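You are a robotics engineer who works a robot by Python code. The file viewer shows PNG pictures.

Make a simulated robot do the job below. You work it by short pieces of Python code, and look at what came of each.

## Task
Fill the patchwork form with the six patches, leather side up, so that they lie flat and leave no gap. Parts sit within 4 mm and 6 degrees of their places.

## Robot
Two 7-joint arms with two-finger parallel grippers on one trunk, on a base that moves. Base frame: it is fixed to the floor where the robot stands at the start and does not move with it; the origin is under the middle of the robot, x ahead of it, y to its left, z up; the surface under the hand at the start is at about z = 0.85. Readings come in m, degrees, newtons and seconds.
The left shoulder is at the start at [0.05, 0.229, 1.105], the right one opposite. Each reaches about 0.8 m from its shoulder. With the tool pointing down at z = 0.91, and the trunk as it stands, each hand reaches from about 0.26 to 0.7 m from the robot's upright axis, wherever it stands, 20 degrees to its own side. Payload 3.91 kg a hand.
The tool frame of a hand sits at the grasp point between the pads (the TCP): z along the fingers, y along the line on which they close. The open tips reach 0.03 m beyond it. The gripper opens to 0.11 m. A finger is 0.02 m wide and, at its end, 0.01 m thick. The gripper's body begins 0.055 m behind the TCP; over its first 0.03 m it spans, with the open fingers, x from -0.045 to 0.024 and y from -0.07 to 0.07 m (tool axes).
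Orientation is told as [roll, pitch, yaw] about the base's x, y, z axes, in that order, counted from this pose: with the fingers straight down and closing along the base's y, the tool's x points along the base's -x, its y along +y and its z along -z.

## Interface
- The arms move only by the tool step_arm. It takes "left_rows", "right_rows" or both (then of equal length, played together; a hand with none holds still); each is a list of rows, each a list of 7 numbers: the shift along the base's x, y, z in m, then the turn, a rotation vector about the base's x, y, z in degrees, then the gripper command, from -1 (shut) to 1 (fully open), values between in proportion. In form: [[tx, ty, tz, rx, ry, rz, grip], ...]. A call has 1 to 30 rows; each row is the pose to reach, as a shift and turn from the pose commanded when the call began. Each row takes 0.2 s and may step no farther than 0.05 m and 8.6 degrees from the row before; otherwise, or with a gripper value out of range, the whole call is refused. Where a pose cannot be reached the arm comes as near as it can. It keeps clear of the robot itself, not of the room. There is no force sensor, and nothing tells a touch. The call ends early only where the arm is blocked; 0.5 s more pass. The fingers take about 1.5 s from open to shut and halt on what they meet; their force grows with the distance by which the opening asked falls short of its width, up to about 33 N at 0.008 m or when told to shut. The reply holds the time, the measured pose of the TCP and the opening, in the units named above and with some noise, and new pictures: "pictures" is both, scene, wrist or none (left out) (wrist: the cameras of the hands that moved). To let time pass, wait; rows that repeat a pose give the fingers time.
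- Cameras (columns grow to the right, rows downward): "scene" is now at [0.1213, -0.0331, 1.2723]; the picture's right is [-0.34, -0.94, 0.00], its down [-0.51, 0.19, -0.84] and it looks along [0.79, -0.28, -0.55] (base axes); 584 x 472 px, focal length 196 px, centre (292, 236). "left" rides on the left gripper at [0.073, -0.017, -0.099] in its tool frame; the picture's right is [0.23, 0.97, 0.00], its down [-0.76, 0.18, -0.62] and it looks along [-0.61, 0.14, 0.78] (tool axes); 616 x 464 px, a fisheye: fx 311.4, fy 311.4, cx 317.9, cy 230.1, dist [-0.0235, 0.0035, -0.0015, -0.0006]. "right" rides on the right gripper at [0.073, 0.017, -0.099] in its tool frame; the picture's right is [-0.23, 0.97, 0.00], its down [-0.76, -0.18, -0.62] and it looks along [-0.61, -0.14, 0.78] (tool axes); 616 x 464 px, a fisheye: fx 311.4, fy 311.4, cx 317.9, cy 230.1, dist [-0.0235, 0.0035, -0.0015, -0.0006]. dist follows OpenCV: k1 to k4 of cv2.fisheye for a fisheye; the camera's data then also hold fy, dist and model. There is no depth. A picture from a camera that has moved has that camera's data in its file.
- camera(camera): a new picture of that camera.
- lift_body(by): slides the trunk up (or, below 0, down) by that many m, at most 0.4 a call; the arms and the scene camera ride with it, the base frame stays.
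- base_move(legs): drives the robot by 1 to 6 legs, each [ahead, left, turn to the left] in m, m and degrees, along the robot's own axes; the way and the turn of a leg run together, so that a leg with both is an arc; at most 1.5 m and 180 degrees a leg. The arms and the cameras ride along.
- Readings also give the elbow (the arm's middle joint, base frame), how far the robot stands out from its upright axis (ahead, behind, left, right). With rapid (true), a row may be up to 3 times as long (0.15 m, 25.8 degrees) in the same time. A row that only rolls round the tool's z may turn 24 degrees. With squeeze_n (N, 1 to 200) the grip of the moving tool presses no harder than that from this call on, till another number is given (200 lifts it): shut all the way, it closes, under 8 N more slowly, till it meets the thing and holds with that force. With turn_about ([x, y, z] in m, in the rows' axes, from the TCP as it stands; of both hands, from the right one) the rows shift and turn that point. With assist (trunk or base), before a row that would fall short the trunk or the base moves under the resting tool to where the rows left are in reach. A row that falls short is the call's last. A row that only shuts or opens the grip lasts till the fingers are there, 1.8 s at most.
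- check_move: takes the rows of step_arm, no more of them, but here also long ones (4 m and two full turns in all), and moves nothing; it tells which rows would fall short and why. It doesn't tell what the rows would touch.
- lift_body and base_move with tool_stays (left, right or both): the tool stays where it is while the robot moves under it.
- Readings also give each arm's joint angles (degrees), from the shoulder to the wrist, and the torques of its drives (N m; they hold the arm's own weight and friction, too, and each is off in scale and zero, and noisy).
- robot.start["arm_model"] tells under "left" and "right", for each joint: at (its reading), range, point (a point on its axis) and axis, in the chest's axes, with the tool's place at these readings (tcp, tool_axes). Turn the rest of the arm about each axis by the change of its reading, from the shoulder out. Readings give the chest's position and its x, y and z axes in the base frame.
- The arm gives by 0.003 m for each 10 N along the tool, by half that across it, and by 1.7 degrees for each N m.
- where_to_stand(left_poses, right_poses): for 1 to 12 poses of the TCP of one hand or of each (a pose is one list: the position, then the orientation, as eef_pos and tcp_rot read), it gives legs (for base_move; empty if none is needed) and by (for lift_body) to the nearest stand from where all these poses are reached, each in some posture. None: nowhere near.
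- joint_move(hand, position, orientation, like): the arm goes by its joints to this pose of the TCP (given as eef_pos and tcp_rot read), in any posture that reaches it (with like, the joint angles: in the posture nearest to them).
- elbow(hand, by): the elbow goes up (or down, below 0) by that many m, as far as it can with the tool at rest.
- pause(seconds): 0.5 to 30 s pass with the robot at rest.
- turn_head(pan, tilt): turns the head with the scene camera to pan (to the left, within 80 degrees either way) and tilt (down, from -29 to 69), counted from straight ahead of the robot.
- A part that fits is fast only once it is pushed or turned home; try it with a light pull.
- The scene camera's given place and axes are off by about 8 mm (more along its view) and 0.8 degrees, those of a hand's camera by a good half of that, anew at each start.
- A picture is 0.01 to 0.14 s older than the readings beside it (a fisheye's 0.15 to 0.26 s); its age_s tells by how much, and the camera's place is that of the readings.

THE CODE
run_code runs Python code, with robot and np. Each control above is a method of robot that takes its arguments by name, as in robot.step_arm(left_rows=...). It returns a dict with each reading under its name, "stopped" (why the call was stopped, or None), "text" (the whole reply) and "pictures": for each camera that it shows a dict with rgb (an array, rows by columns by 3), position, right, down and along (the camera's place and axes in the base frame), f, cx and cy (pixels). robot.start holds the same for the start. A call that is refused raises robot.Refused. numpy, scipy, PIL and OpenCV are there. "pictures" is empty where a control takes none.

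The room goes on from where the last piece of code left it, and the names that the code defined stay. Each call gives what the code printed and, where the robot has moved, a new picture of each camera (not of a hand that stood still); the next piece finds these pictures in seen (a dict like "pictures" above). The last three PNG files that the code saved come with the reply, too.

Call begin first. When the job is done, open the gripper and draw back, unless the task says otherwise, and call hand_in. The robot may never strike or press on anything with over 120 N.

Request:
begin()

```text
The code runs in /workdir/runs/start0.
time: 0.0
left_eef_pos: [0.4164, 0.0259, 1.1832]
left_tcp_rot: [0.0, 0.0, 0.2]
left_grip_width: 0.1101
left_joint angles: [117.3, 13.6, -76.8, 78.7, -65.9, 112.9, -106.7]
left_joint torques: [12.79, 0.89, 5.66, -2.07, 0.14, -0.01, 0.05]
left_elbow: [0.3214, 0.2852, 1.2476]
right_eef_pos: [0.3928, -0.277, 1.1824]
right_tcp_rot: [0.0, 0.0, 0.0]
right_grip_width: 0.1101
right_joint angles: [-17.1, 138.2, 39.1, 96.0, -43.1, 95.6, -147.3]
right_joint torques: [7.45, 5.1, 3.78, -3.56, 0.0, 0.08, 0.06]
right_elbow: [0.1322, -0.4262, 1.3315]
trunk travel left (down, up): [-0.325, 0.178]
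robot x, y, heading: [0.0019, 0.0009, -0.0]
stands out: [0.461, 0.295, 0.349, 0.501]
chest position: [0.0003, 0.0006, 1.105]
chest axes: [[1.0, 0.0, 0.0], [0.0, 1.0, 0.0], [0.0, 0.0, 1.0]]
head pan, tilt: [-19.8, 33.2]
at 0 s; pictures: scene, right, left
```

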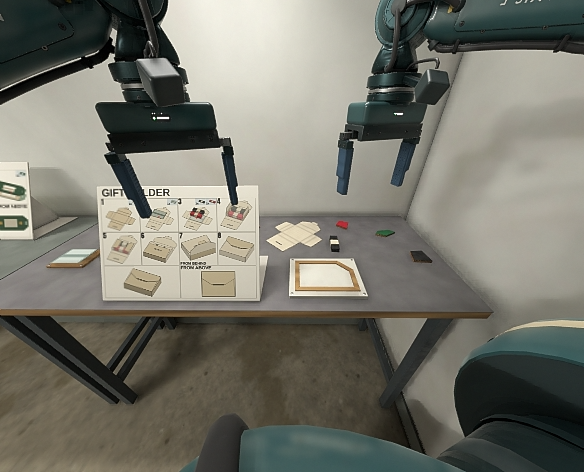

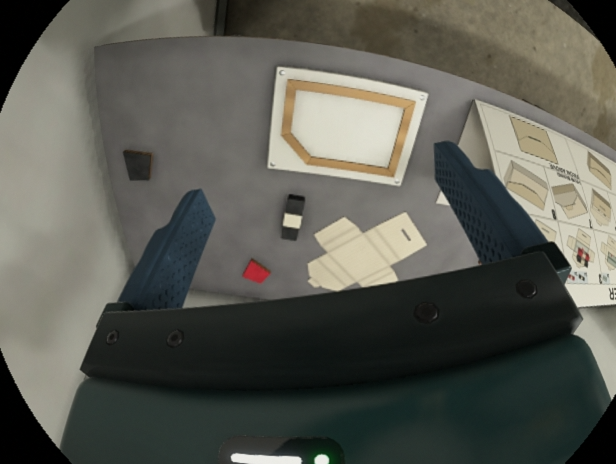

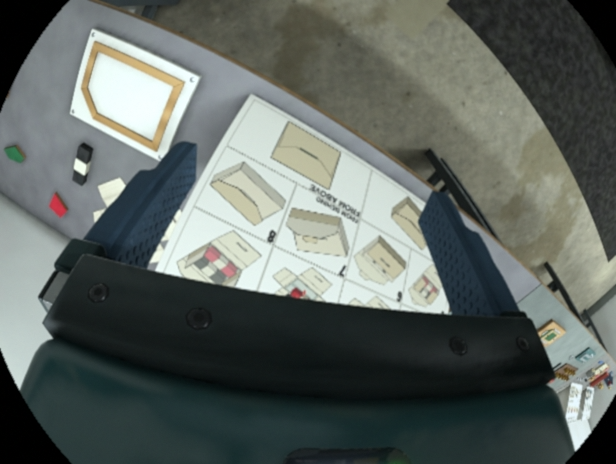

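```python
import cv2, json
from PIL import Image
print(robot.start.keys())
for k,v in robot.start.items():
    if k not in('pictures','text'): print(k, v)
P=robot.start['pictures']
for k,p in P.items():
    print(k,{a:b for a,b in p.items() if a!='rgb'})
def save(img,name,s=1,box=None):
    if box is not None:
        img=img[box[1]:box[3],box[0]:box[2]]
    im=cv2.resize(np.ascontiguousarray(img),None,fx=s,fy=s,interpolation=cv2.INTER_CUBIC)
    Image.fromarray(im).save(name)
save(P['scene']['rgb'],'a.png',4,(230,190,500,330))
save(P['scene']['rgb'],'b.png',4,(0,150,280,330))
save(P['right']['rgb'],'c.png',2.5,(80,20,616,320))
```

```text
dict_keys(['stopped', 'text', 'time', 'left_eef_pos', 'left_tcp_rot', 'left_grip_width', 'left_joint angles', 'left_joint torques', 'left_elbow', 'right_eef_pos', 'right_tcp_rot', 'right_grip_width', 'right_joint angles', 'right_joint torques', 'right_elbow', 'trunk travel left (down, up)', 'robot x, y, heading', 'stands out', 'chest position', 'chest axes', 'head pan, tilt', 'pictures', 'arm_model'])
stopped None
time 0.0
left_eef_pos [0.4164, 0.0259, 1.1832]
left_tcp_rot [0.0, 0.0, 0.2]
left_grip_width 0.1101
left_joint angles [117.3, 13.6, -76.8, 78.7, -65.9, 112.9, -106.7]
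left_joint torques [12.79, 0.89, 5.66, -2.07, 0.14, -0.01, 0.05]
left_elbow [0.3214, 0.2852, 1.2476]
right_eef_pos [0.3928, -0.277, 1.1824]
right_tcp_rot [0.0, 0.0, 0.0]
right_grip_width 0.1101
right_joint angles [-17.1, 138.2, 39.1, 96.0, -43.1, 95.6, -147.3]
right_joint torques [7.45, 5.1, 3.78, -3.56, 0.0, 0.08, 0.06]
right_elbow [0.1322, -0.4262, 1.3315]
trunk travel left (down, up) [-0.325, 0.178]
robot x, y, heading [0.0019, 0.0009, -0.0]
stands out [0.461, 0.295, 0.349, 0.501]
chest position [0.0003, 0.0006, 1.105]
chest axes [[1.0, 0.0, 0.0], [0.0, 1.0, 0.0], [0.0, 0.0, 1.0]]
head pan, tilt [-19.8, 33.2]
arm_model {'left': {'at': [117.31, 13.59, -76.78, 78.71, -65.86, 112.88, -106.66], 'range': [[-66.0, 170.0], [-23.0, 147.0], [-147.0, 147.0], [2.0, 144.0], [-164.0, 164.0], [-115.0, 115.0], [-172.0, 172.0]], 'point': [[0.05, 0.1646, 0.0], [0.05, 0.229, 0.0], [0.1303, 0.2508, 0.0415], [0.3197, 0.2829, 0.1444], [0.3617, 0.2065, 0.1893], [0.4159, 0.0266, 0.2688], [0.4159, 0.0266, 0.2138]], 'axis': [[0.0, -1.0, 0.0], [-0.4588, 0.0, 0.8885], [-0.8637, -0.2349, -0.446], [0.4944, -0.2223, -0.8403], [-0.2654, 0.882, -0.3895], [0.9575, 0.2883, 0.0004], [-0.0006, 0.0005, 1.0]], 'slides': [False, False, False, False, False, False, False], 'tcp': [0.416, 0.0265, 0.0788], 'tool_axes': [[-1.0, -0.0017, -0.0006], [-0.0017, 1.0, -0.0005], [0.0006, -0.0005, -1.0]]}, 'right': {'at': [-17.12, 138.25, 39.12, 96.01, -43.07, 95.59, -147.28], 'range': [[-66.0, 170.0], [-23.0, 147.0], [-147.0, 147.0], [2.0, 144.0], [-164.0, 164.0], [-115.0, 115.0], [-172.0, 172.0]], 'point': [[0.05, -0.1646, 0.0], [0.05, -0.229, 0.0], [0.0704, -0.2909, 0.0663], [0.1354, -0.426, 0.2245], [0.222, -0.3867, 0.2484], [0.3928, -0.2769, 0.2683], [0.3928, -0.2769, 0.2133]], 'axis': [[0.0, -1.0, 0.0], [-0.9557,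 0.0, 0.2944], [0.2196, -0.6659, 0.7129], [-0.4509, 0.5788, 0.6795], [0.8374, 0.5379, 0.0975], [-0.5404, 0.8414, -0.0001], [0.0002, -0.0001, -1.0]], 'slides': [False, False, False, False, False, False, False], 'tcp': [0.3928, -0.2769, 0.0783], 'tool_axes': [[-1.0, 0.0001, -0.0002], [0.0001, 1.0, -0.0001], [0.0002, -0.0001, -1.0]]}}
scene {'position': array([ 0.1213, -0.0331,  1.2723]), 'right': array([-0.3387, -0.9409,  0.    ]), 'down': array([-0.5145,  0.1852, -0.8372]), 'along': array([ 0.7878, -0.2835, -0.5469]), 'f': 195.8, 'cx': 292.0, 'cy': 236.0, 'age_s': 0.085}
right {'position': array([ 0.3202, -0.2595,  1.2822]), 'right': array([ 2.266e-01,  9.740e-01, -3.000e-04]), 'down': array([ 0.7618, -0.177 ,  0.6232]), 'along': array([ 0.607 , -0.1414, -0.7821]), 'f': 311.4, 'cx': 317.9, 'cy': 230.1, 'fy': 311.4, 'dist': array([-0.0235,  0.0035, -0.0015, -0.0006]), 'model': 'fisheye', 'age_s': 0.227}
left {'position': array([0.3422, 0.0089, 1.2823]), 'right': array([-0.2286,  0.9736, -0.0015]), 'down': array([0.761 , 0.1796, 0.6234]), 'along': array([ 0.6071,  0.1414, -0.7819]), 'f': 311.4, 'cx': 317.9, 'cy': 230.1, 'fy': 311.4, 'dist': array([-0.0235,  0.0035, -0.0015, -0.0006]), 'model': 'fisheye', 'age_s': 0.209}
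at 0 s; pictures: a.png, b.png, c.png
```

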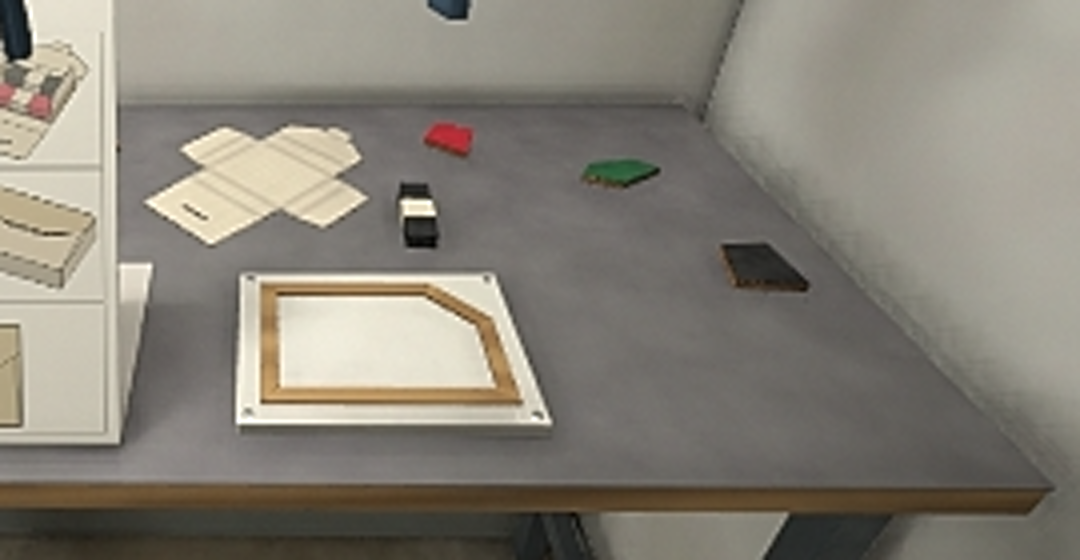

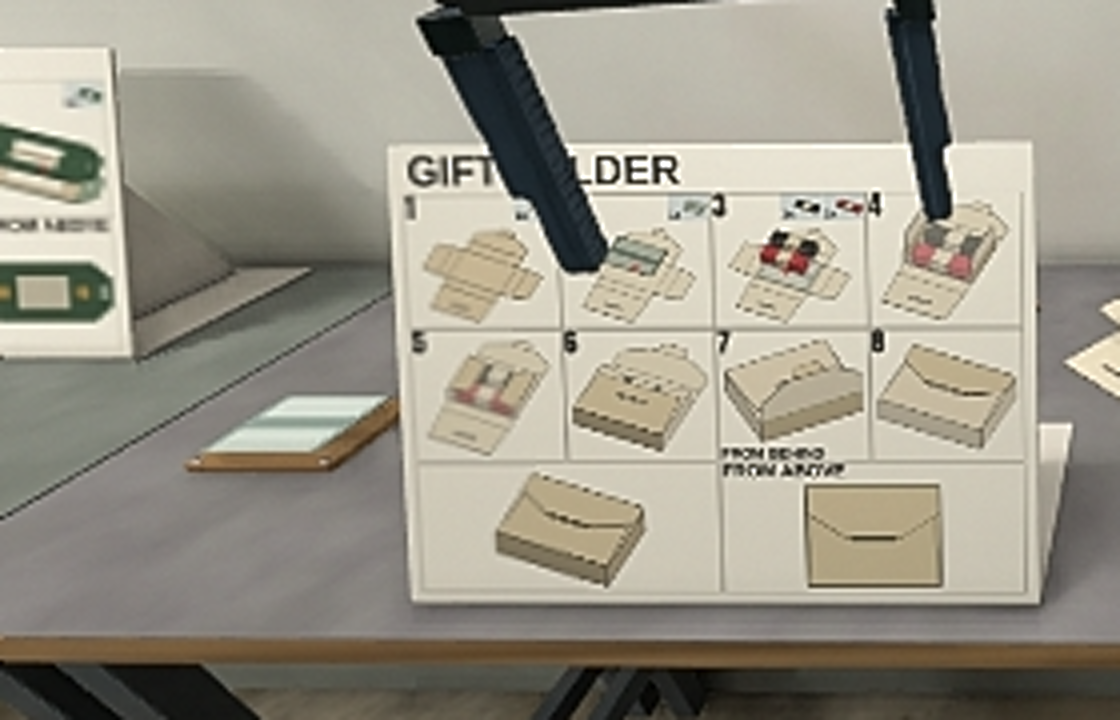

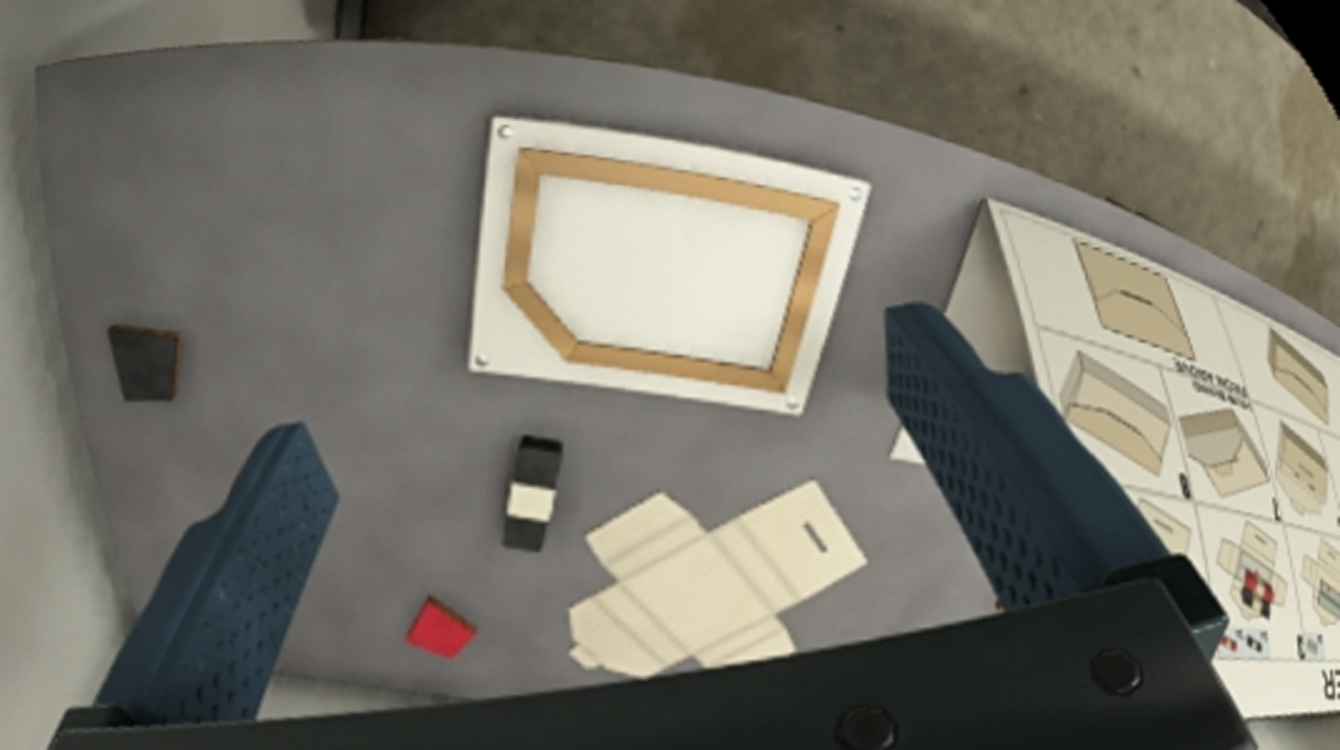

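```python
from scipy.spatial.transform import Rotation as Rot
def camR(p): return np.array([p['right'],p['down'],p['along']],float)
def proj(p,X):
    X=np.asarray(X,float); v=(X-p['position'])@camR(p).T
    if p.get('model')=='fisheye':
        r=np.hypot(v[...,0],v[...,1])+1e-12; th=np.arctan2(r,v[...,2]); k=p['dist']
        td=th*(1+k[0]*th**2+k[1]*th**4+k[2]*th**6+k[3]*th**8)
        return np.stack([p['cx']+p['f']*td*v[...,0]/r,p['cy']+p['f']*td*v[...,1]/r],-1)
    z=np.where(v[...,2]>1e-3,v[...,2],1e-3)
    return np.stack([p['cx']+p['f']*v[...,0]/z,p['cy']+p['f']*v[...,1]/z],-1)
def ray(p,uv):
    uv=np.asarray(uv,float); x=(uv[...,0]-p['cx'])/p['f']; y=(uv[...,1]-p['cy'])/p['f']
    if p.get('model')=='fisheye':
        td=np.hypot(x,y)+1e-12; th=td.copy(); k=p['dist']
        for _ in range(12): th=td/(1+k[0]*th**2+k[1]*th**4+k[2]*th**6+k[3]*th**8)
        v=np.stack([np.sin(th)*x/td,np.sin(th)*y/td,np.cos(th)],-1)
    else:
        v=np.stack([x,y,np.ones_like(x)],-1); v/=np.linalg.norm(v,axis=-1,keepdims=True)
    return v@camR(p)
def hit(p,uv,z):
    d=ray(p,uv); t=(z-p['position'][2])/d[...,2]
    return p['position']+d*t[...,None]
def top(p,xr,yr,z,res=0.001):
    # picture: up = +x, right = -y
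    xs=np.arange(xr[1],xr[0],-res); ys=np.arange(yr[1],yr[0],-res)
    X,Y=np.meshgrid(xs,ys,indexing='ij')
    uv=proj(p,np.stack([X,Y,np.full_like(X,z)],-1)).astype(np.float32)
    return cv2.remap(p['rgb'],uv[...,0],uv[...,1],cv2.INTER_CUBIC)
def grid(im,xr,yr,res,step=0.1):
    im=im.copy()
    for x in np.arange(np.ceil(xr[0]/step)*step,xr[1],step):
        r=int(round((xr[1]-x)/res)); cv2.line(im,(0,r),(im.shape[1],r),(0,255,255),1); cv2.putText(im,'%.2f'%x,(2,r-2),0,0.45,(255,255,0),1)
    for y in np.arange(np.ceil(yr[0]/step)*step,yr[1],step):
        c=int(round((yr[1]-y)/res)); cv2.line(im,(c,0),(c,im.shape[0]),(0,255,255),1); cv2.putText(im,'%.2f'%y,(c+2,12),0,0.45,(255,255,0),1)
    return im
xr=(0.1,1.3);yr=(-1.0,0.7)
for n,f in (('scene','a.png'),('right','b.png'),('left','c.png')):
    save(grid(top(P[n],xr,yr,0.85,0.0015),xr,yr,0.0015),f)
```

```text
at 0 s; pictures: a.png, b.png, c.png
```

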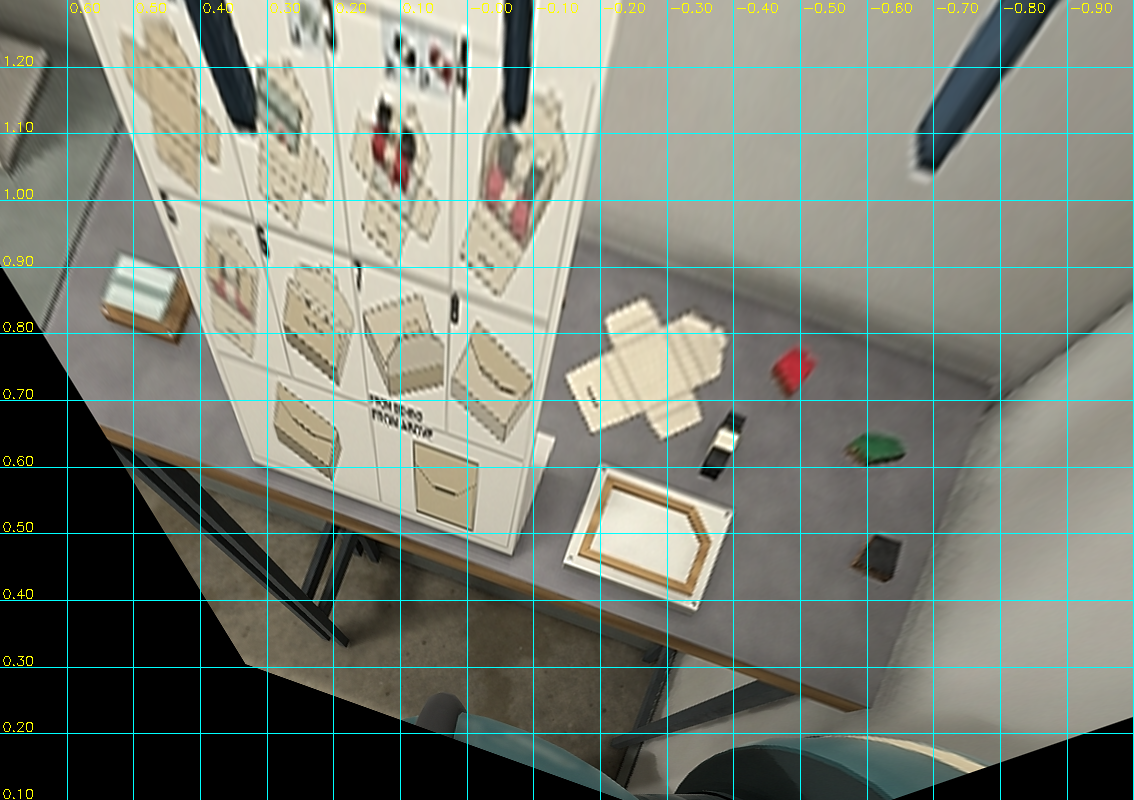

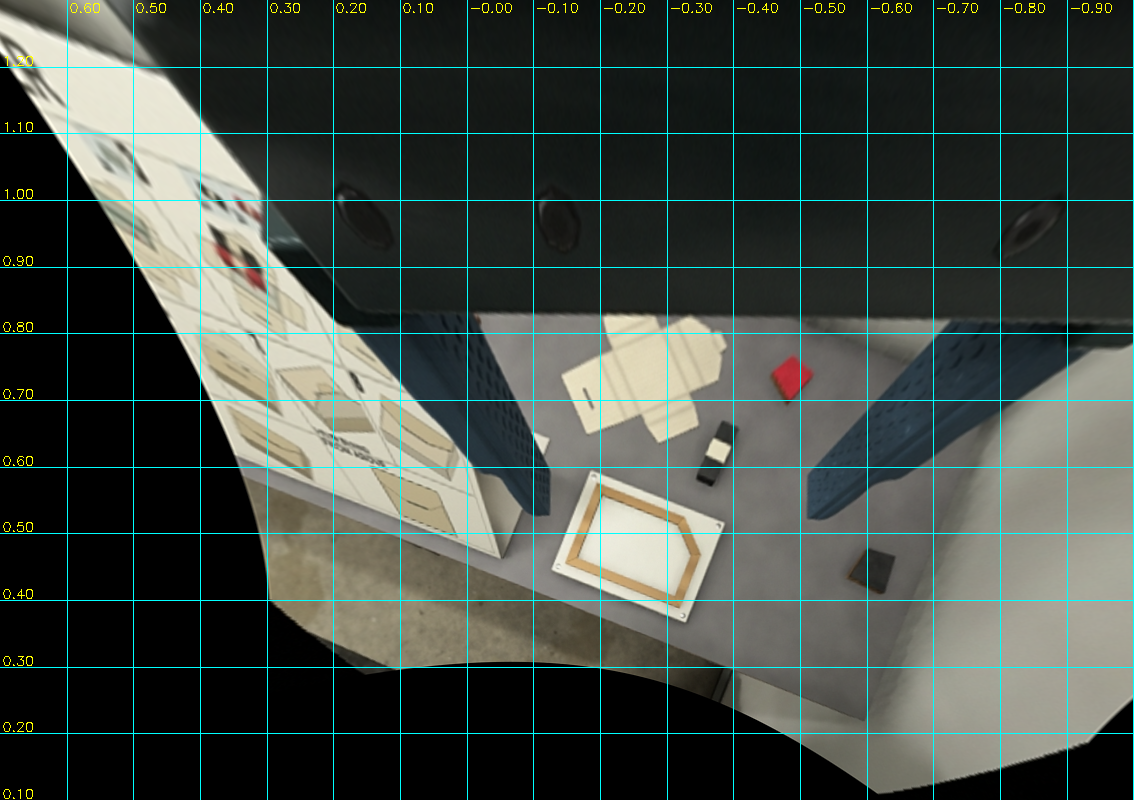

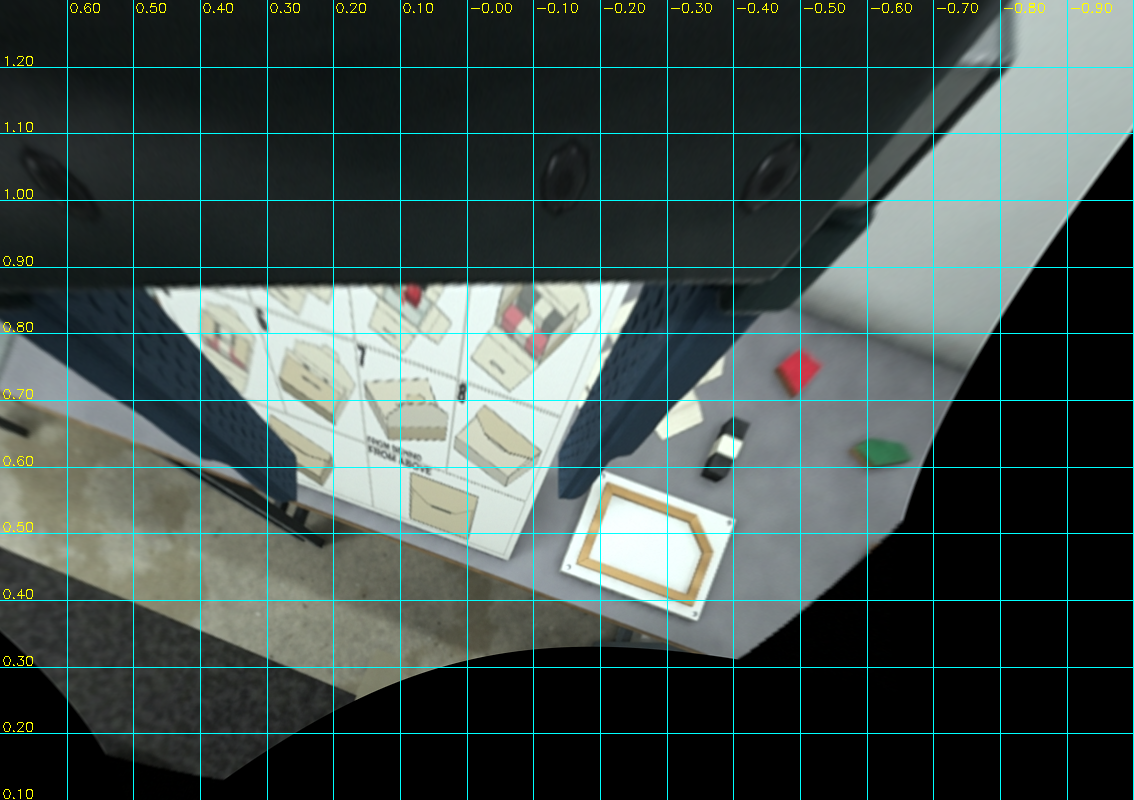

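```python
def show(r,keys=('left_eef_pos','left_tcp_rot','left_grip_width','left_elbow','right_eef_pos','right_tcp_rot','right_grip_width','right_elbow','robot x, y, heading','chest position','stands out','time')):
    print('stopped:',r['stopped']); print({k:r.get(k) for k in keys})
r=robot.lift_body(by=0.17); show(r)
r=robot.turn_head(pan=25,tilt=30); save(r['pictures']['scene']['rgb'],'a.png',2)
r=robot.turn_head(pan=-70,tilt=40); save(r['pictures']['scene']['rgb'],'b.png',2)
r=robot.turn_head(pan=-15,tilt=40); save(r['pictures']['scene']['rgb'],'c.png',2)
print(r['text'])
```

```text
stopped: None
{'left_eef_pos': [0.4161, 0.0258, 1.3525], 'left_tcp_rot': [0.0, 0.0, 0.2], 'left_grip_width': 0.1101, 'left_elbow': [0.3188, 0.2818, 1.4199], 'right_eef_pos': [0.3924, -0.2752, 1.353], 'right_tcp_rot': [0.0, 0.0, 0.0], 'right_grip_width': 0.1101, 'right_elbow': [0.1331, -0.4246, 1.499], 'robot x, y, heading': [0.0019, 0.0009, -0.0], 'chest position': [0.0008, -0.0005, 1.274], 'stands out': [0.461, 0.295, 0.349, 0.501], 'time': 2.7}
time: 7.9
left_eef_pos: [0.416, 0.0262, 1.3547]
left_tcp_rot: [0.0, 0.0, 0.2]
left_grip_width: 0.1101
left_joint angles: [117.4, 13.6, -76.9, 78.6, -65.8, 112.9, -106.7]
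left_joint torques: [12.95, 0.97, 5.42, -1.99, 0.12, -0.02, -0.02]
left_elbow: [0.3219, 0.2822, 1.4199]
right_eef_pos: [0.3931, -0.276, 1.3534]
right_tcp_rot: [0.0, 0.0, 0.0]
right_grip_width: 0.1101
right_joint angles: [-17.1, 138.3, 39.1, 96.0, -43.0, 95.6, -147.3]
right_joint torques: [7.51, 5.1, 3.82, -3.57, 0.01, 0.08, 0.04]
right_elbow: [0.1331, -0.4246, 1.499]
trunk travel left (down, up): [-0.495, 0.008]
robot x, y, heading: [0.0019, 0.0009, -0.0]
stands out: [0.461, 0.295, 0.349, 0.501]
chest position: [0.0006, -0.0005, 1.274]
chest axes: [[1.0, 0.0, 0.0], [0.0, 1.0, 0.0], [0.0, 0.0, 1.0]]
head pan, tilt: [-15.0, 40.0]
at 8 s; pictures: scene, right, left, a.png, b.png, c.png
```

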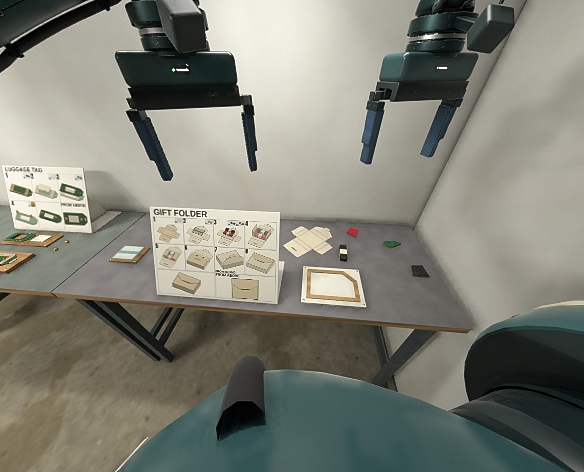

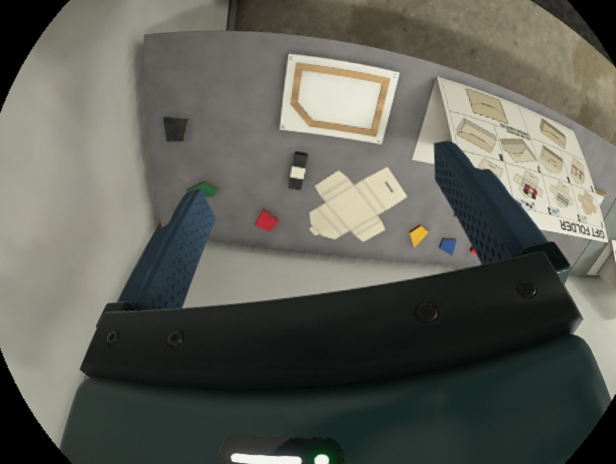

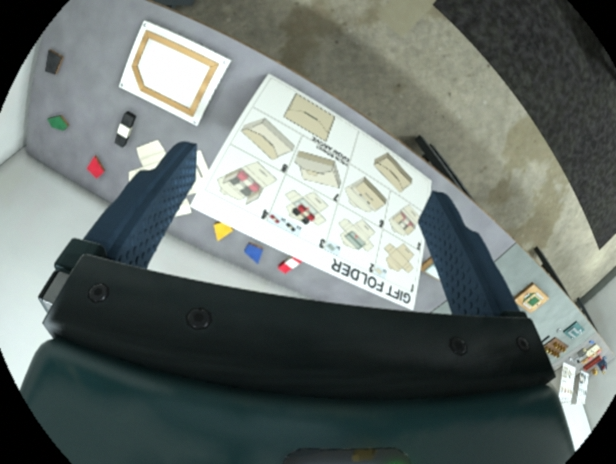

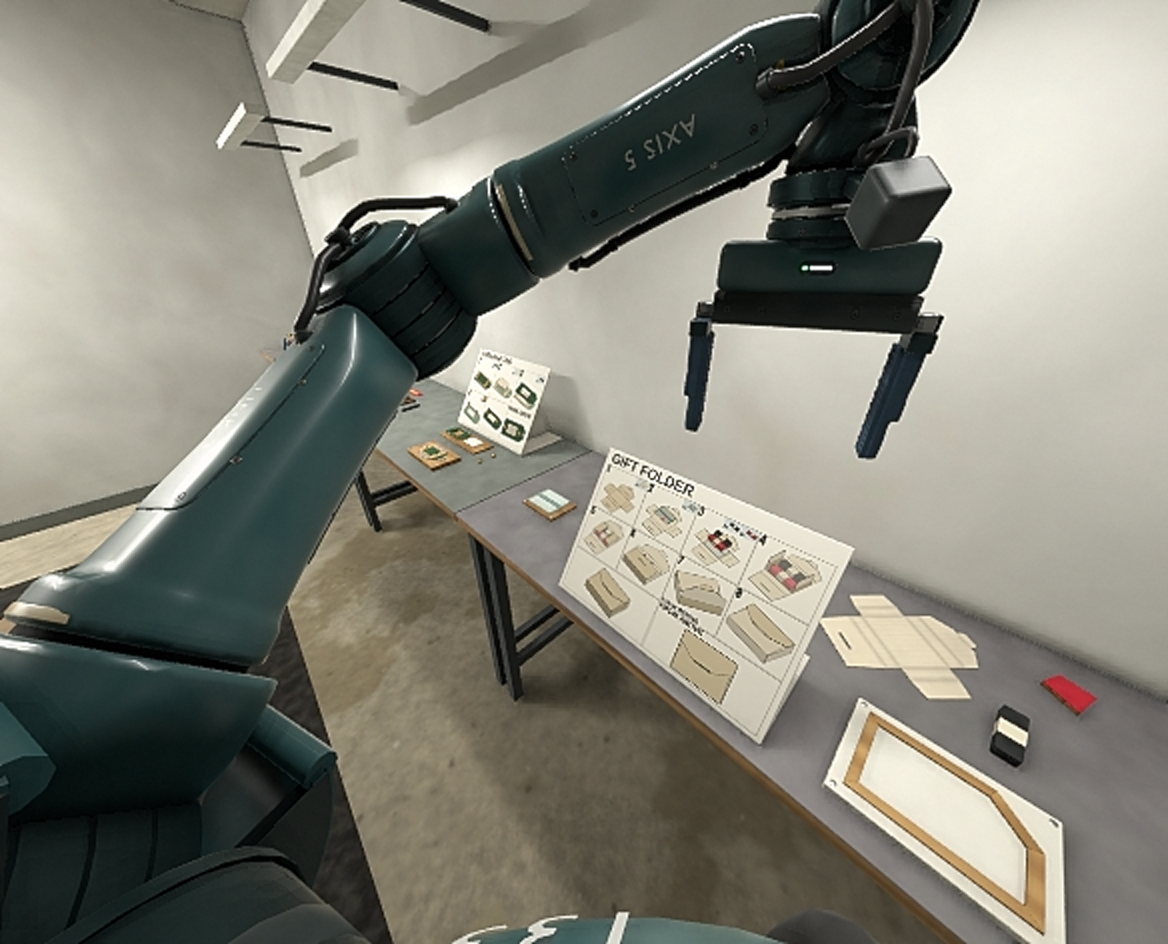

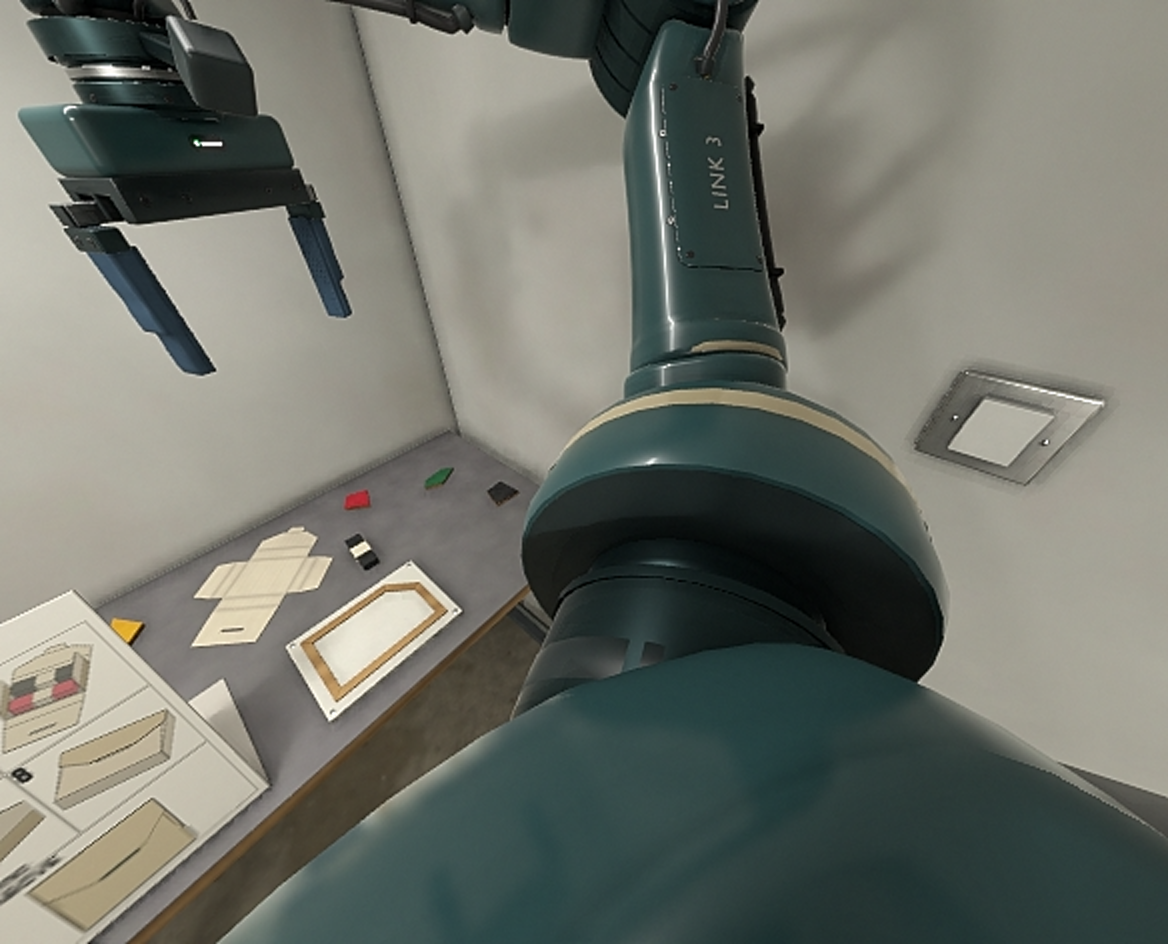

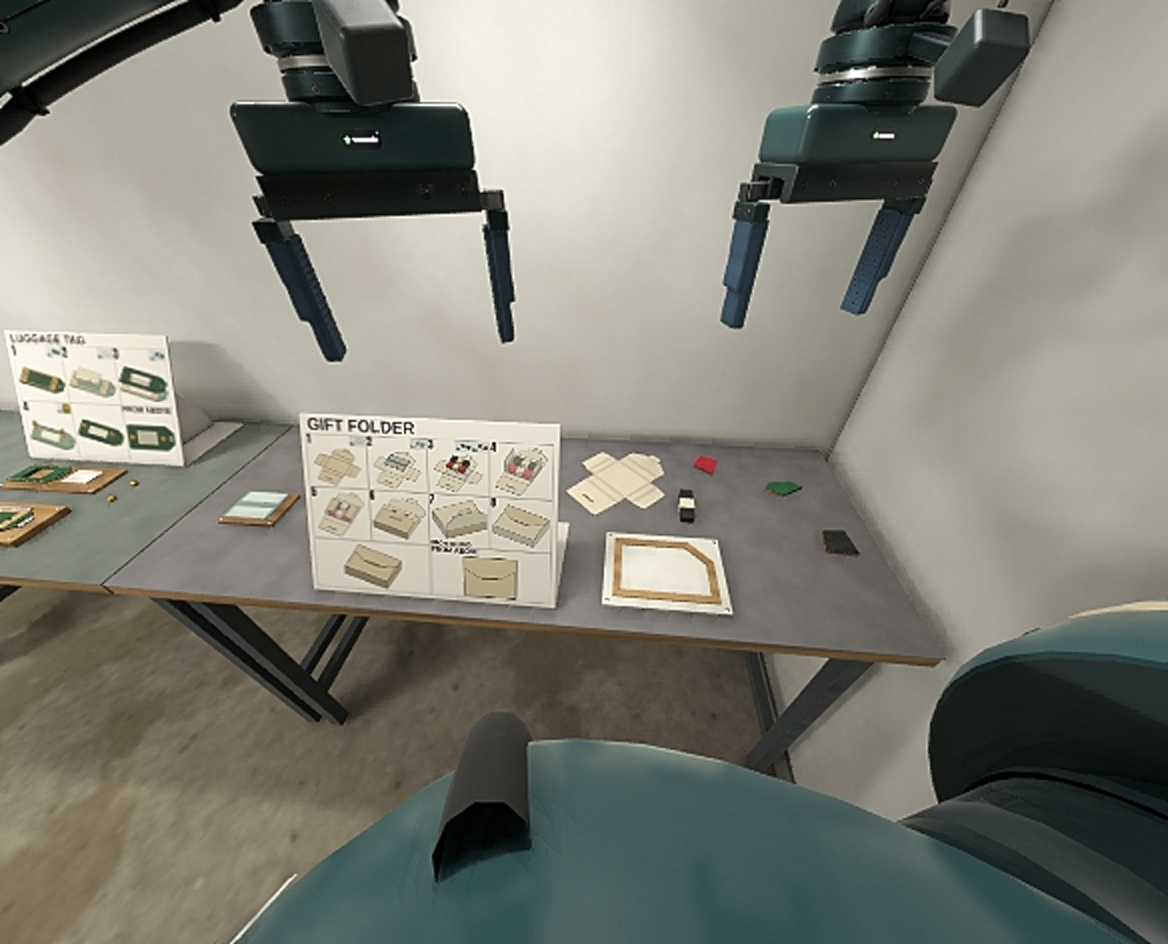

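```python
S1={k:dict(v) for k,v in seen.items()}
xr=(0.1,1.3);yr=(-1.0,0.7)
for n,f in (('right','a.png'),('left','b.png')):
    save(grid(top(seen[n],xr,yr,0.85,0.0015),xr,yr,0.0015),f)
save(seen['right']['rgb'],'c.png',4,(340,60,616,300))
def tri(obs):
    A=np.zeros((3,3));b=np.zeros(3)
    for p,uv in obs:
        d=ray(p,uv);M=np.eye(3)-np.outer(d,d);A+=M;b+=M@p['position']
    X=np.linalg.solve(A,b)
    return X.round(4),[np.round(proj(p,X)-uv,1) for p,uv in obs]
print('sign top right',tri([(P['scene'],(258,185.5)),(S1['scene'],(280,211.5)),(S1['left'],(190,207))]))
print('sign top left',tri([(P['scene'],(97,186)),(S1['scene'],(150,207)),(S1['left'],(413,310)),(S1['right'],(605,241))]))
print('sign bot right',tri([(P['scene'],(260,301)),(S1['scene'],(278,303.5)),(S1['left'],(269,73)),(S1['right'],(439,77))]))
print('table corner',tri([(P['scene'],(493,312)),(S1['scene'],(473,330)),(P['right'],(95,47)),(S1['right'],(145,34))]))
```

```text
sign top right (array([ 0.6153, -0.1175,  1.1048]), [array([-0.1,  0.2]), array([-0.4,  0.1]), array([-1.2,  0.1])])
sign top left (array([0.7592, 0.2821, 1.1054]), [array([-4. , -0.5]), array([-3.1, -1.7]), array([-5.8, -2.3]), array([-1.4, -1.1])])
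sign bot right (array([ 0.4547, -0.0613,  0.8718]), [array([-2.5, -1.6]), array([-2.1,  0.5]), array([-2.5, -1.4]), array([-3.9, -1.3])])
table corner (array([ 0.2279, -0.5721,  0.8793]), [array([ 3.2, -0.4]), array([-0.2,  1.1]), array([-0.5,  0.3]), array([2.3, 1.3])])
at 8 s; pictures: a.png, b.png, c.png
```

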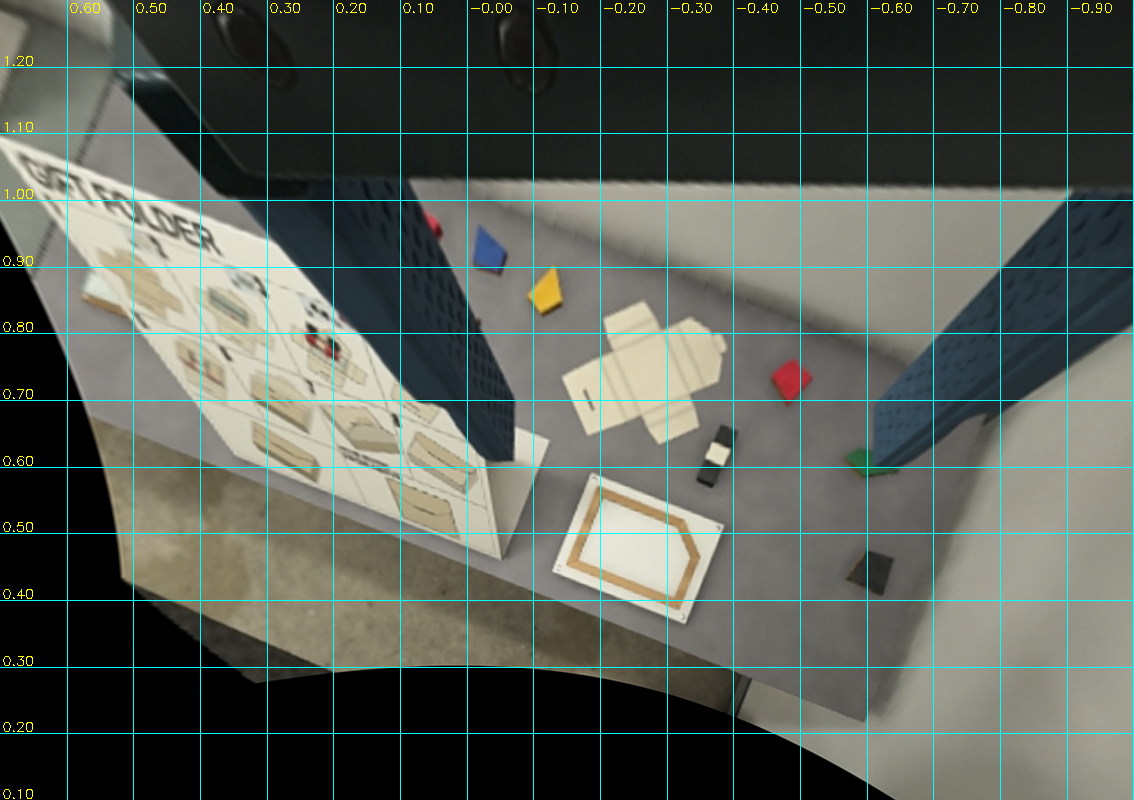

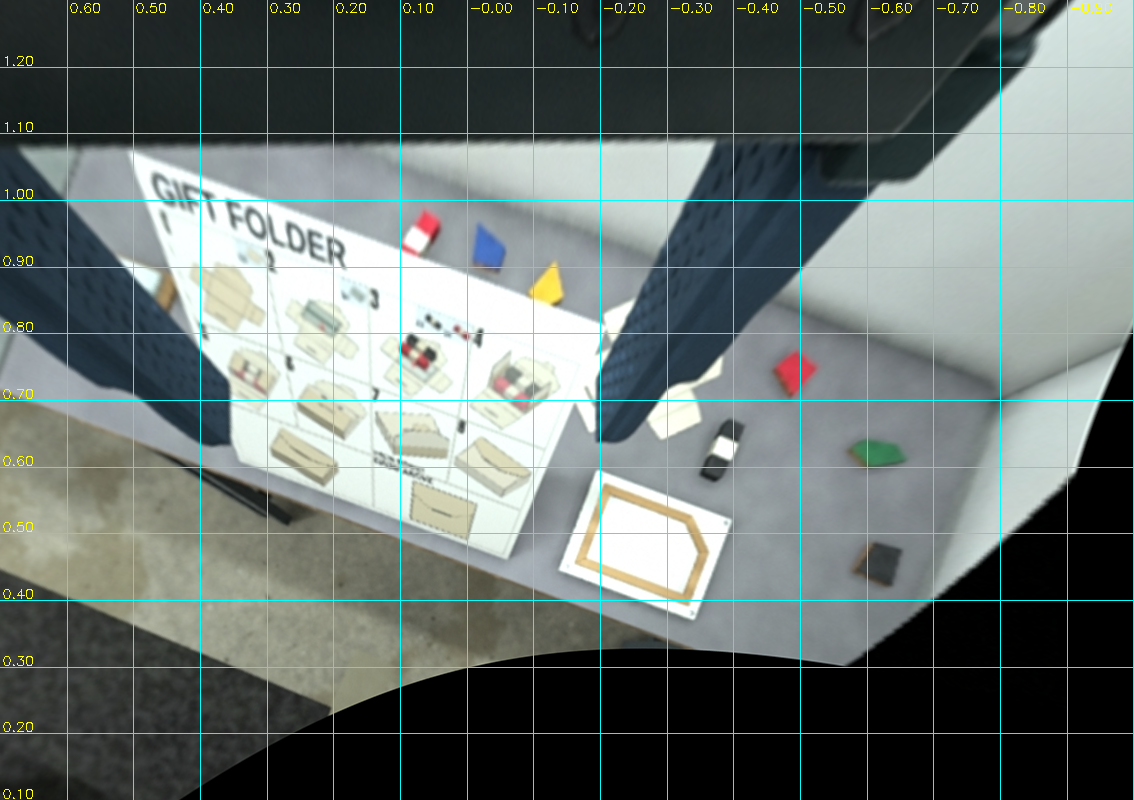

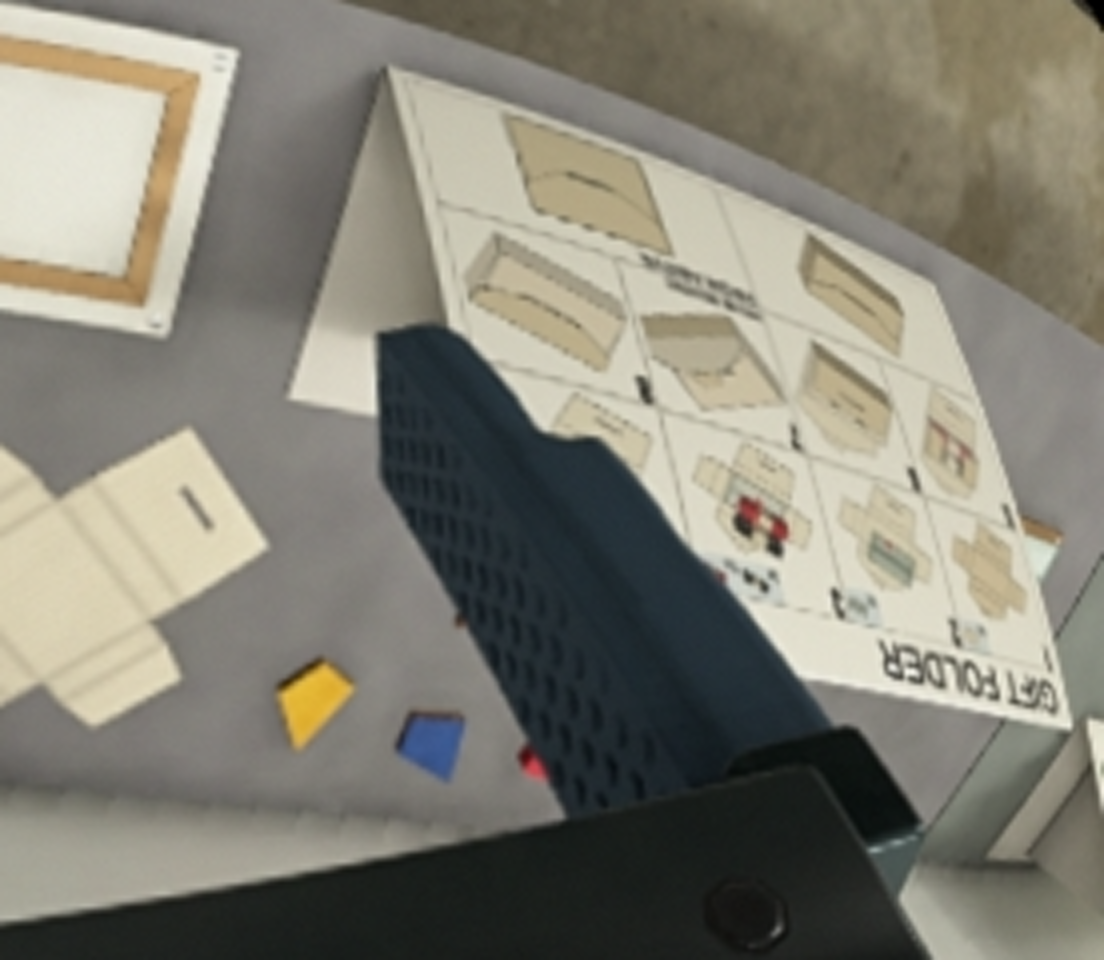

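```python
R0=np.diag([-1.,1,-1])
def rpy2R(a): return Rot.from_euler('xyz',a,degrees=True).as_matrix()@R0
def R2rpy(R): return Rot.from_matrix(R@R0).as_euler('xyz',degrees=True)
TA=np.radians(-20.0)
Tm=np.array([[np.cos(TA),-np.sin(TA),0],[np.sin(TA),np.cos(TA),0],[0,0,1]])
def T2B(p): return np.asarray(p,float)@Tm.T
def B2T(p): return np.asarray(p,float)@Tm
def Rz(a): return Rot.from_euler('z',a,degrees=True).as_matrix()
def RT(yaw,pitch=0,roll=0): return Tm@rpy2R([roll,pitch,yaw])
AM=robot.start['arm_model']
def fk(hand,q):
    m=AM[hand]; R=np.eye(3); t=np.zeros(3); pts=[]; axs=[]
    for i in range(7):
        p=np.array(m['point'][i]); a=np.array(m['axis'][i]); a/=np.linalg.norm(a)
        pts.append(R@p+t); axs.append(R@a)
        Ri=Rot.from_rotvec(a*np.radians(q[i]-m['at'][i])).as_matrix()
        t=t+R@(p-Ri@p); R=R@Ri
    return R@np.array(m['tcp'])+t, R@np.array(m['tool_axes']).T, np.array(pts), np.array(axs)
last=r
CMD={h:[np.array(last[h+'_eef_pos']),rpy2R(last[h+'_tcp_rot'])] for h in('left','right')}
GR={'left':1.0,'right':1.0}
def resync(r=None):
    r=r or last
    for h in CMD: CMD[h]=[np.array(r[h+'_eef_pos']),rpy2R(r[h+'_tcp_rot'])]
def st(r=None,hands=('left','right')):
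    r=r or last
    if r['stopped']: print('STOPPED',r['stopped'])
    for h in hands:
        print(h,'T',B2T(r[h+'_eef_pos']).round(4),'rpyT',R2rpy(Tm.T@rpy2R(r[h+'_tcp_rot'])).round(1),'w',r[h+'_grip_width'],'elbT',B2T(r[h+'_elbow']).round(3),'q',r[h+'_joint angles'])
    print('chestT',B2T(r['chest position']).round(3),'hdgT',round(r['robot x, y, heading'][2]+20,1),'t',r['time'])
def mkrows(h,p,R,g,step=0.035,rstep=7,nmin=1):
    p0,Rc=CMD[h]; d=p-p0; rv=Rot.from_matrix(R@Rc.T).as_rotvec(degrees=True)
    n=max(nmin,int(np.ceil(max(np.linalg.norm(d)/step,np.linalg.norm(rv)/rstep))))
    return [[*map(float,d*k/n),*map(float,rv*k/n),float(g)] for k in range(1,n+1)]
def go(h,pT=None,R=None,g=None,step=0.035,rstep=7,hold=0,**kw):
    global last
    p=CMD[h][0].copy() if pT is None else T2B(pT); R=CMD[h][1].copy() if R is None else R
    if g is not None: GR[h]=g
    while True:
        rows=mkrows(h,p,R,GR[h],step,rstep); rows+= [rows[-1]]*hold
        part=rows[:30]
        r=robot.step_arm(**{h+'_rows':part},**kw); last=r
        CMD[h]=[CMD[h][0]+np.array(part[-1][:3]),Rot.from_rotvec(part[-1][3:6],degrees=True).as_matrix()@CMD[h][1]]
        err=np.linalg.norm(np.array(r[h+'_eef_pos'])-CMD[h][0])
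        if r['stopped'] or err>0.006:
            print('!!',r['stopped'],round(err,4)); print(r['text'][:400]); CMD[h]=[np.array(r[h+'_eef_pos']),rpy2R(r[h+'_tcp_rot'])]; raise RuntimeError('move fell short')
        if len(rows)<=30: return r
def chk(h,pT,R):
    p0,Rc=CMD[h]; d=T2B(pT)-p0; rv=Rot.from_matrix(R@Rc.T).as_rotvec(degrees=True)
    return robot.check_move(**{h+'_rows':[[*map(float,d),*map(float,rv),GR[h]]]})['text']
st()
for h in('left','right'):
    t,R,pts,_=fk(h,last[h+'_joint angles']); print(t+last['chest position'],np.linalg.norm(pts[3]-pts[1]),np.linalg.norm(pts[5]-pts[3]))
print(chk('left',[0.56,0.25,1.33],RT(0,15)))
```

```text
left T [0.382  0.1669 1.3547] rpyT [ 0.   0.  20.2] w 0.1101 elbT [0.206 0.375 1.42 ] q [117.4, 13.6, -76.9, 78.6, -65.8, 112.9, -106.7]
right T [ 0.4638 -0.1249  1.3534] rpyT [ 0.  0. 20.] w 0.1101 elbT [ 0.27  -0.353  1.499] q [-17.1, 138.3, 39.1, 96.0, -43.0, 95.6, -147.3]
chestT [ 1.000e-03 -0.000e+00  1.274e+00] hdgT 20.0 t 7.9
[0.41692627 0.02636678 1.3530478 ] 0.3106358934489469 0.30069833808942537
[ 0.39327091 -0.27716854  1.35242141] 0.3106483697381761 0.3006726008829852
left hand would fall short: row 1 (row 1: joint 6 at its end (1 is at the shoulder); short by 0.079 m and 10.0 degrees; no clear posture reaches the last pose from here; it does with the base 0.2 m ahead and 0.0 to the left; with assist the robot looks for a place from which the rows are in reach)
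at 8 s; pictures: scene
```

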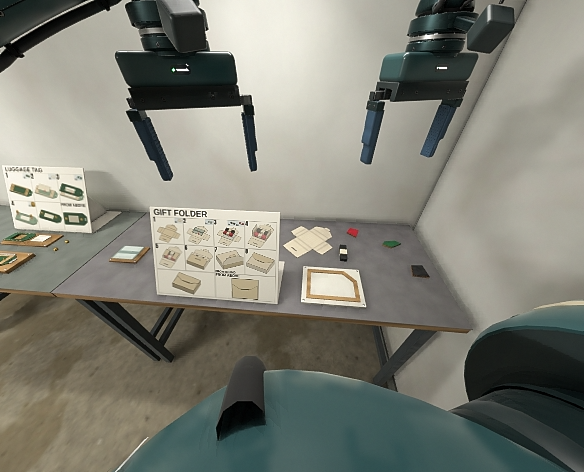

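```python
go('left',[0.40,0.2,1.30],RT(100)); r=go('left',None,RT(190),pictures='wrist'); st()
save(r['pictures']['left']['rgb'],'a.png',2); S2=r['pictures']['left']
```

```text
left T [0.399  0.1996 1.2994] rpyT [   0.2    0.  -170. ] w 0.1101 elbT [0.145 0.359 1.498] q [138.6, 14.3, -119.2, 83.3, -41.9, 85.6, 44.4]
right T [ 0.4637 -0.125   1.3535] rpyT [ 0.  0. 20.] w 0.1101 elbT [ 0.271 -0.354  1.498] q [-17.1, 138.3, 39.2, 95.9, -43.0, 95.7, -147.3]
chestT [-0.     0.     1.275] hdgT 20.0 t 13.7
at 14 s; pictures: scene, left, a.png
```

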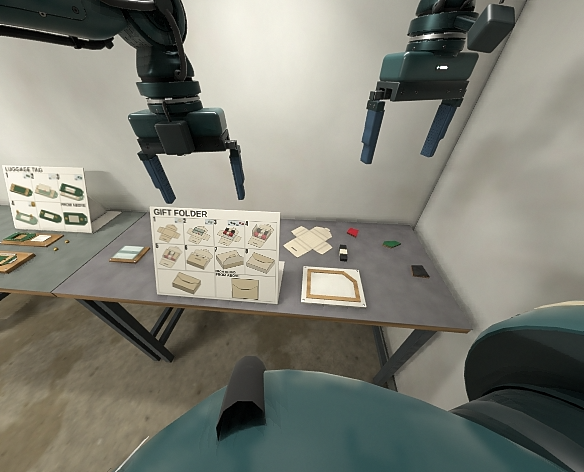

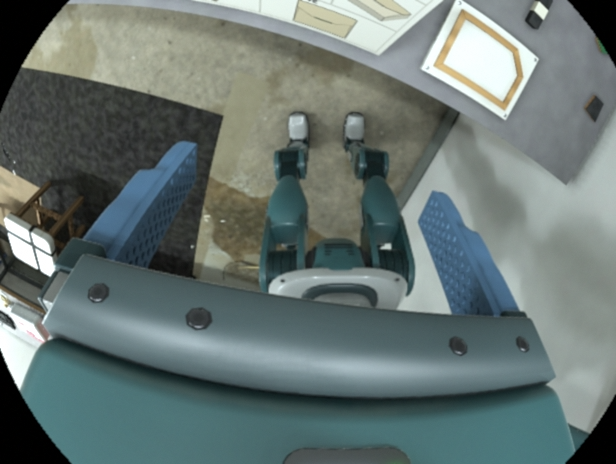

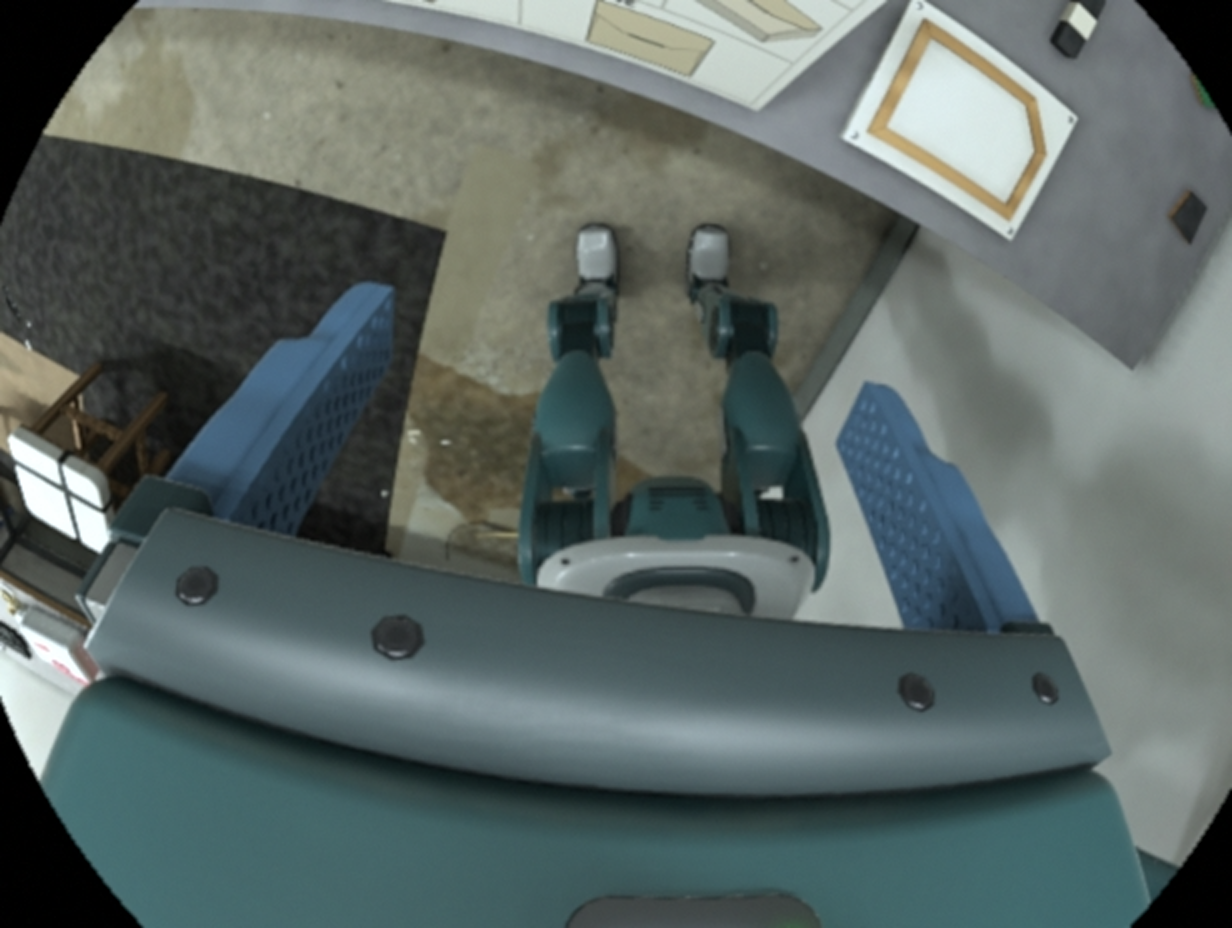

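```python
import time
r=go('left',[0.33,0.16,1.2],RT(200,-25),pictures='wrist'); st()
save(r['pictures']['left']['rgb'],'a.png',2); S3=r['pictures']['left']
```

```text
left T [0.3311 0.1603 1.2003] rpyT [   0.   -25.2 -160. ] w 0.1101 elbT [0.182 0.369 1.457] q [128.6, 13.1, -122.5, 92.6, -29.1, 84.1, 56.7]
right T [ 0.4639 -0.1249  1.3534] rpyT [ 0.  0. 20.] w 0.1101 elbT [ 0.274 -0.357  1.499] q [-17.1, 138.3, 39.1, 96.1, -43.1, 95.6, -147.2]
chestT [ 0.    -0.     1.276] hdgT 20.0 t 14.9
at 15 s; pictures: scene, left, a.png
```

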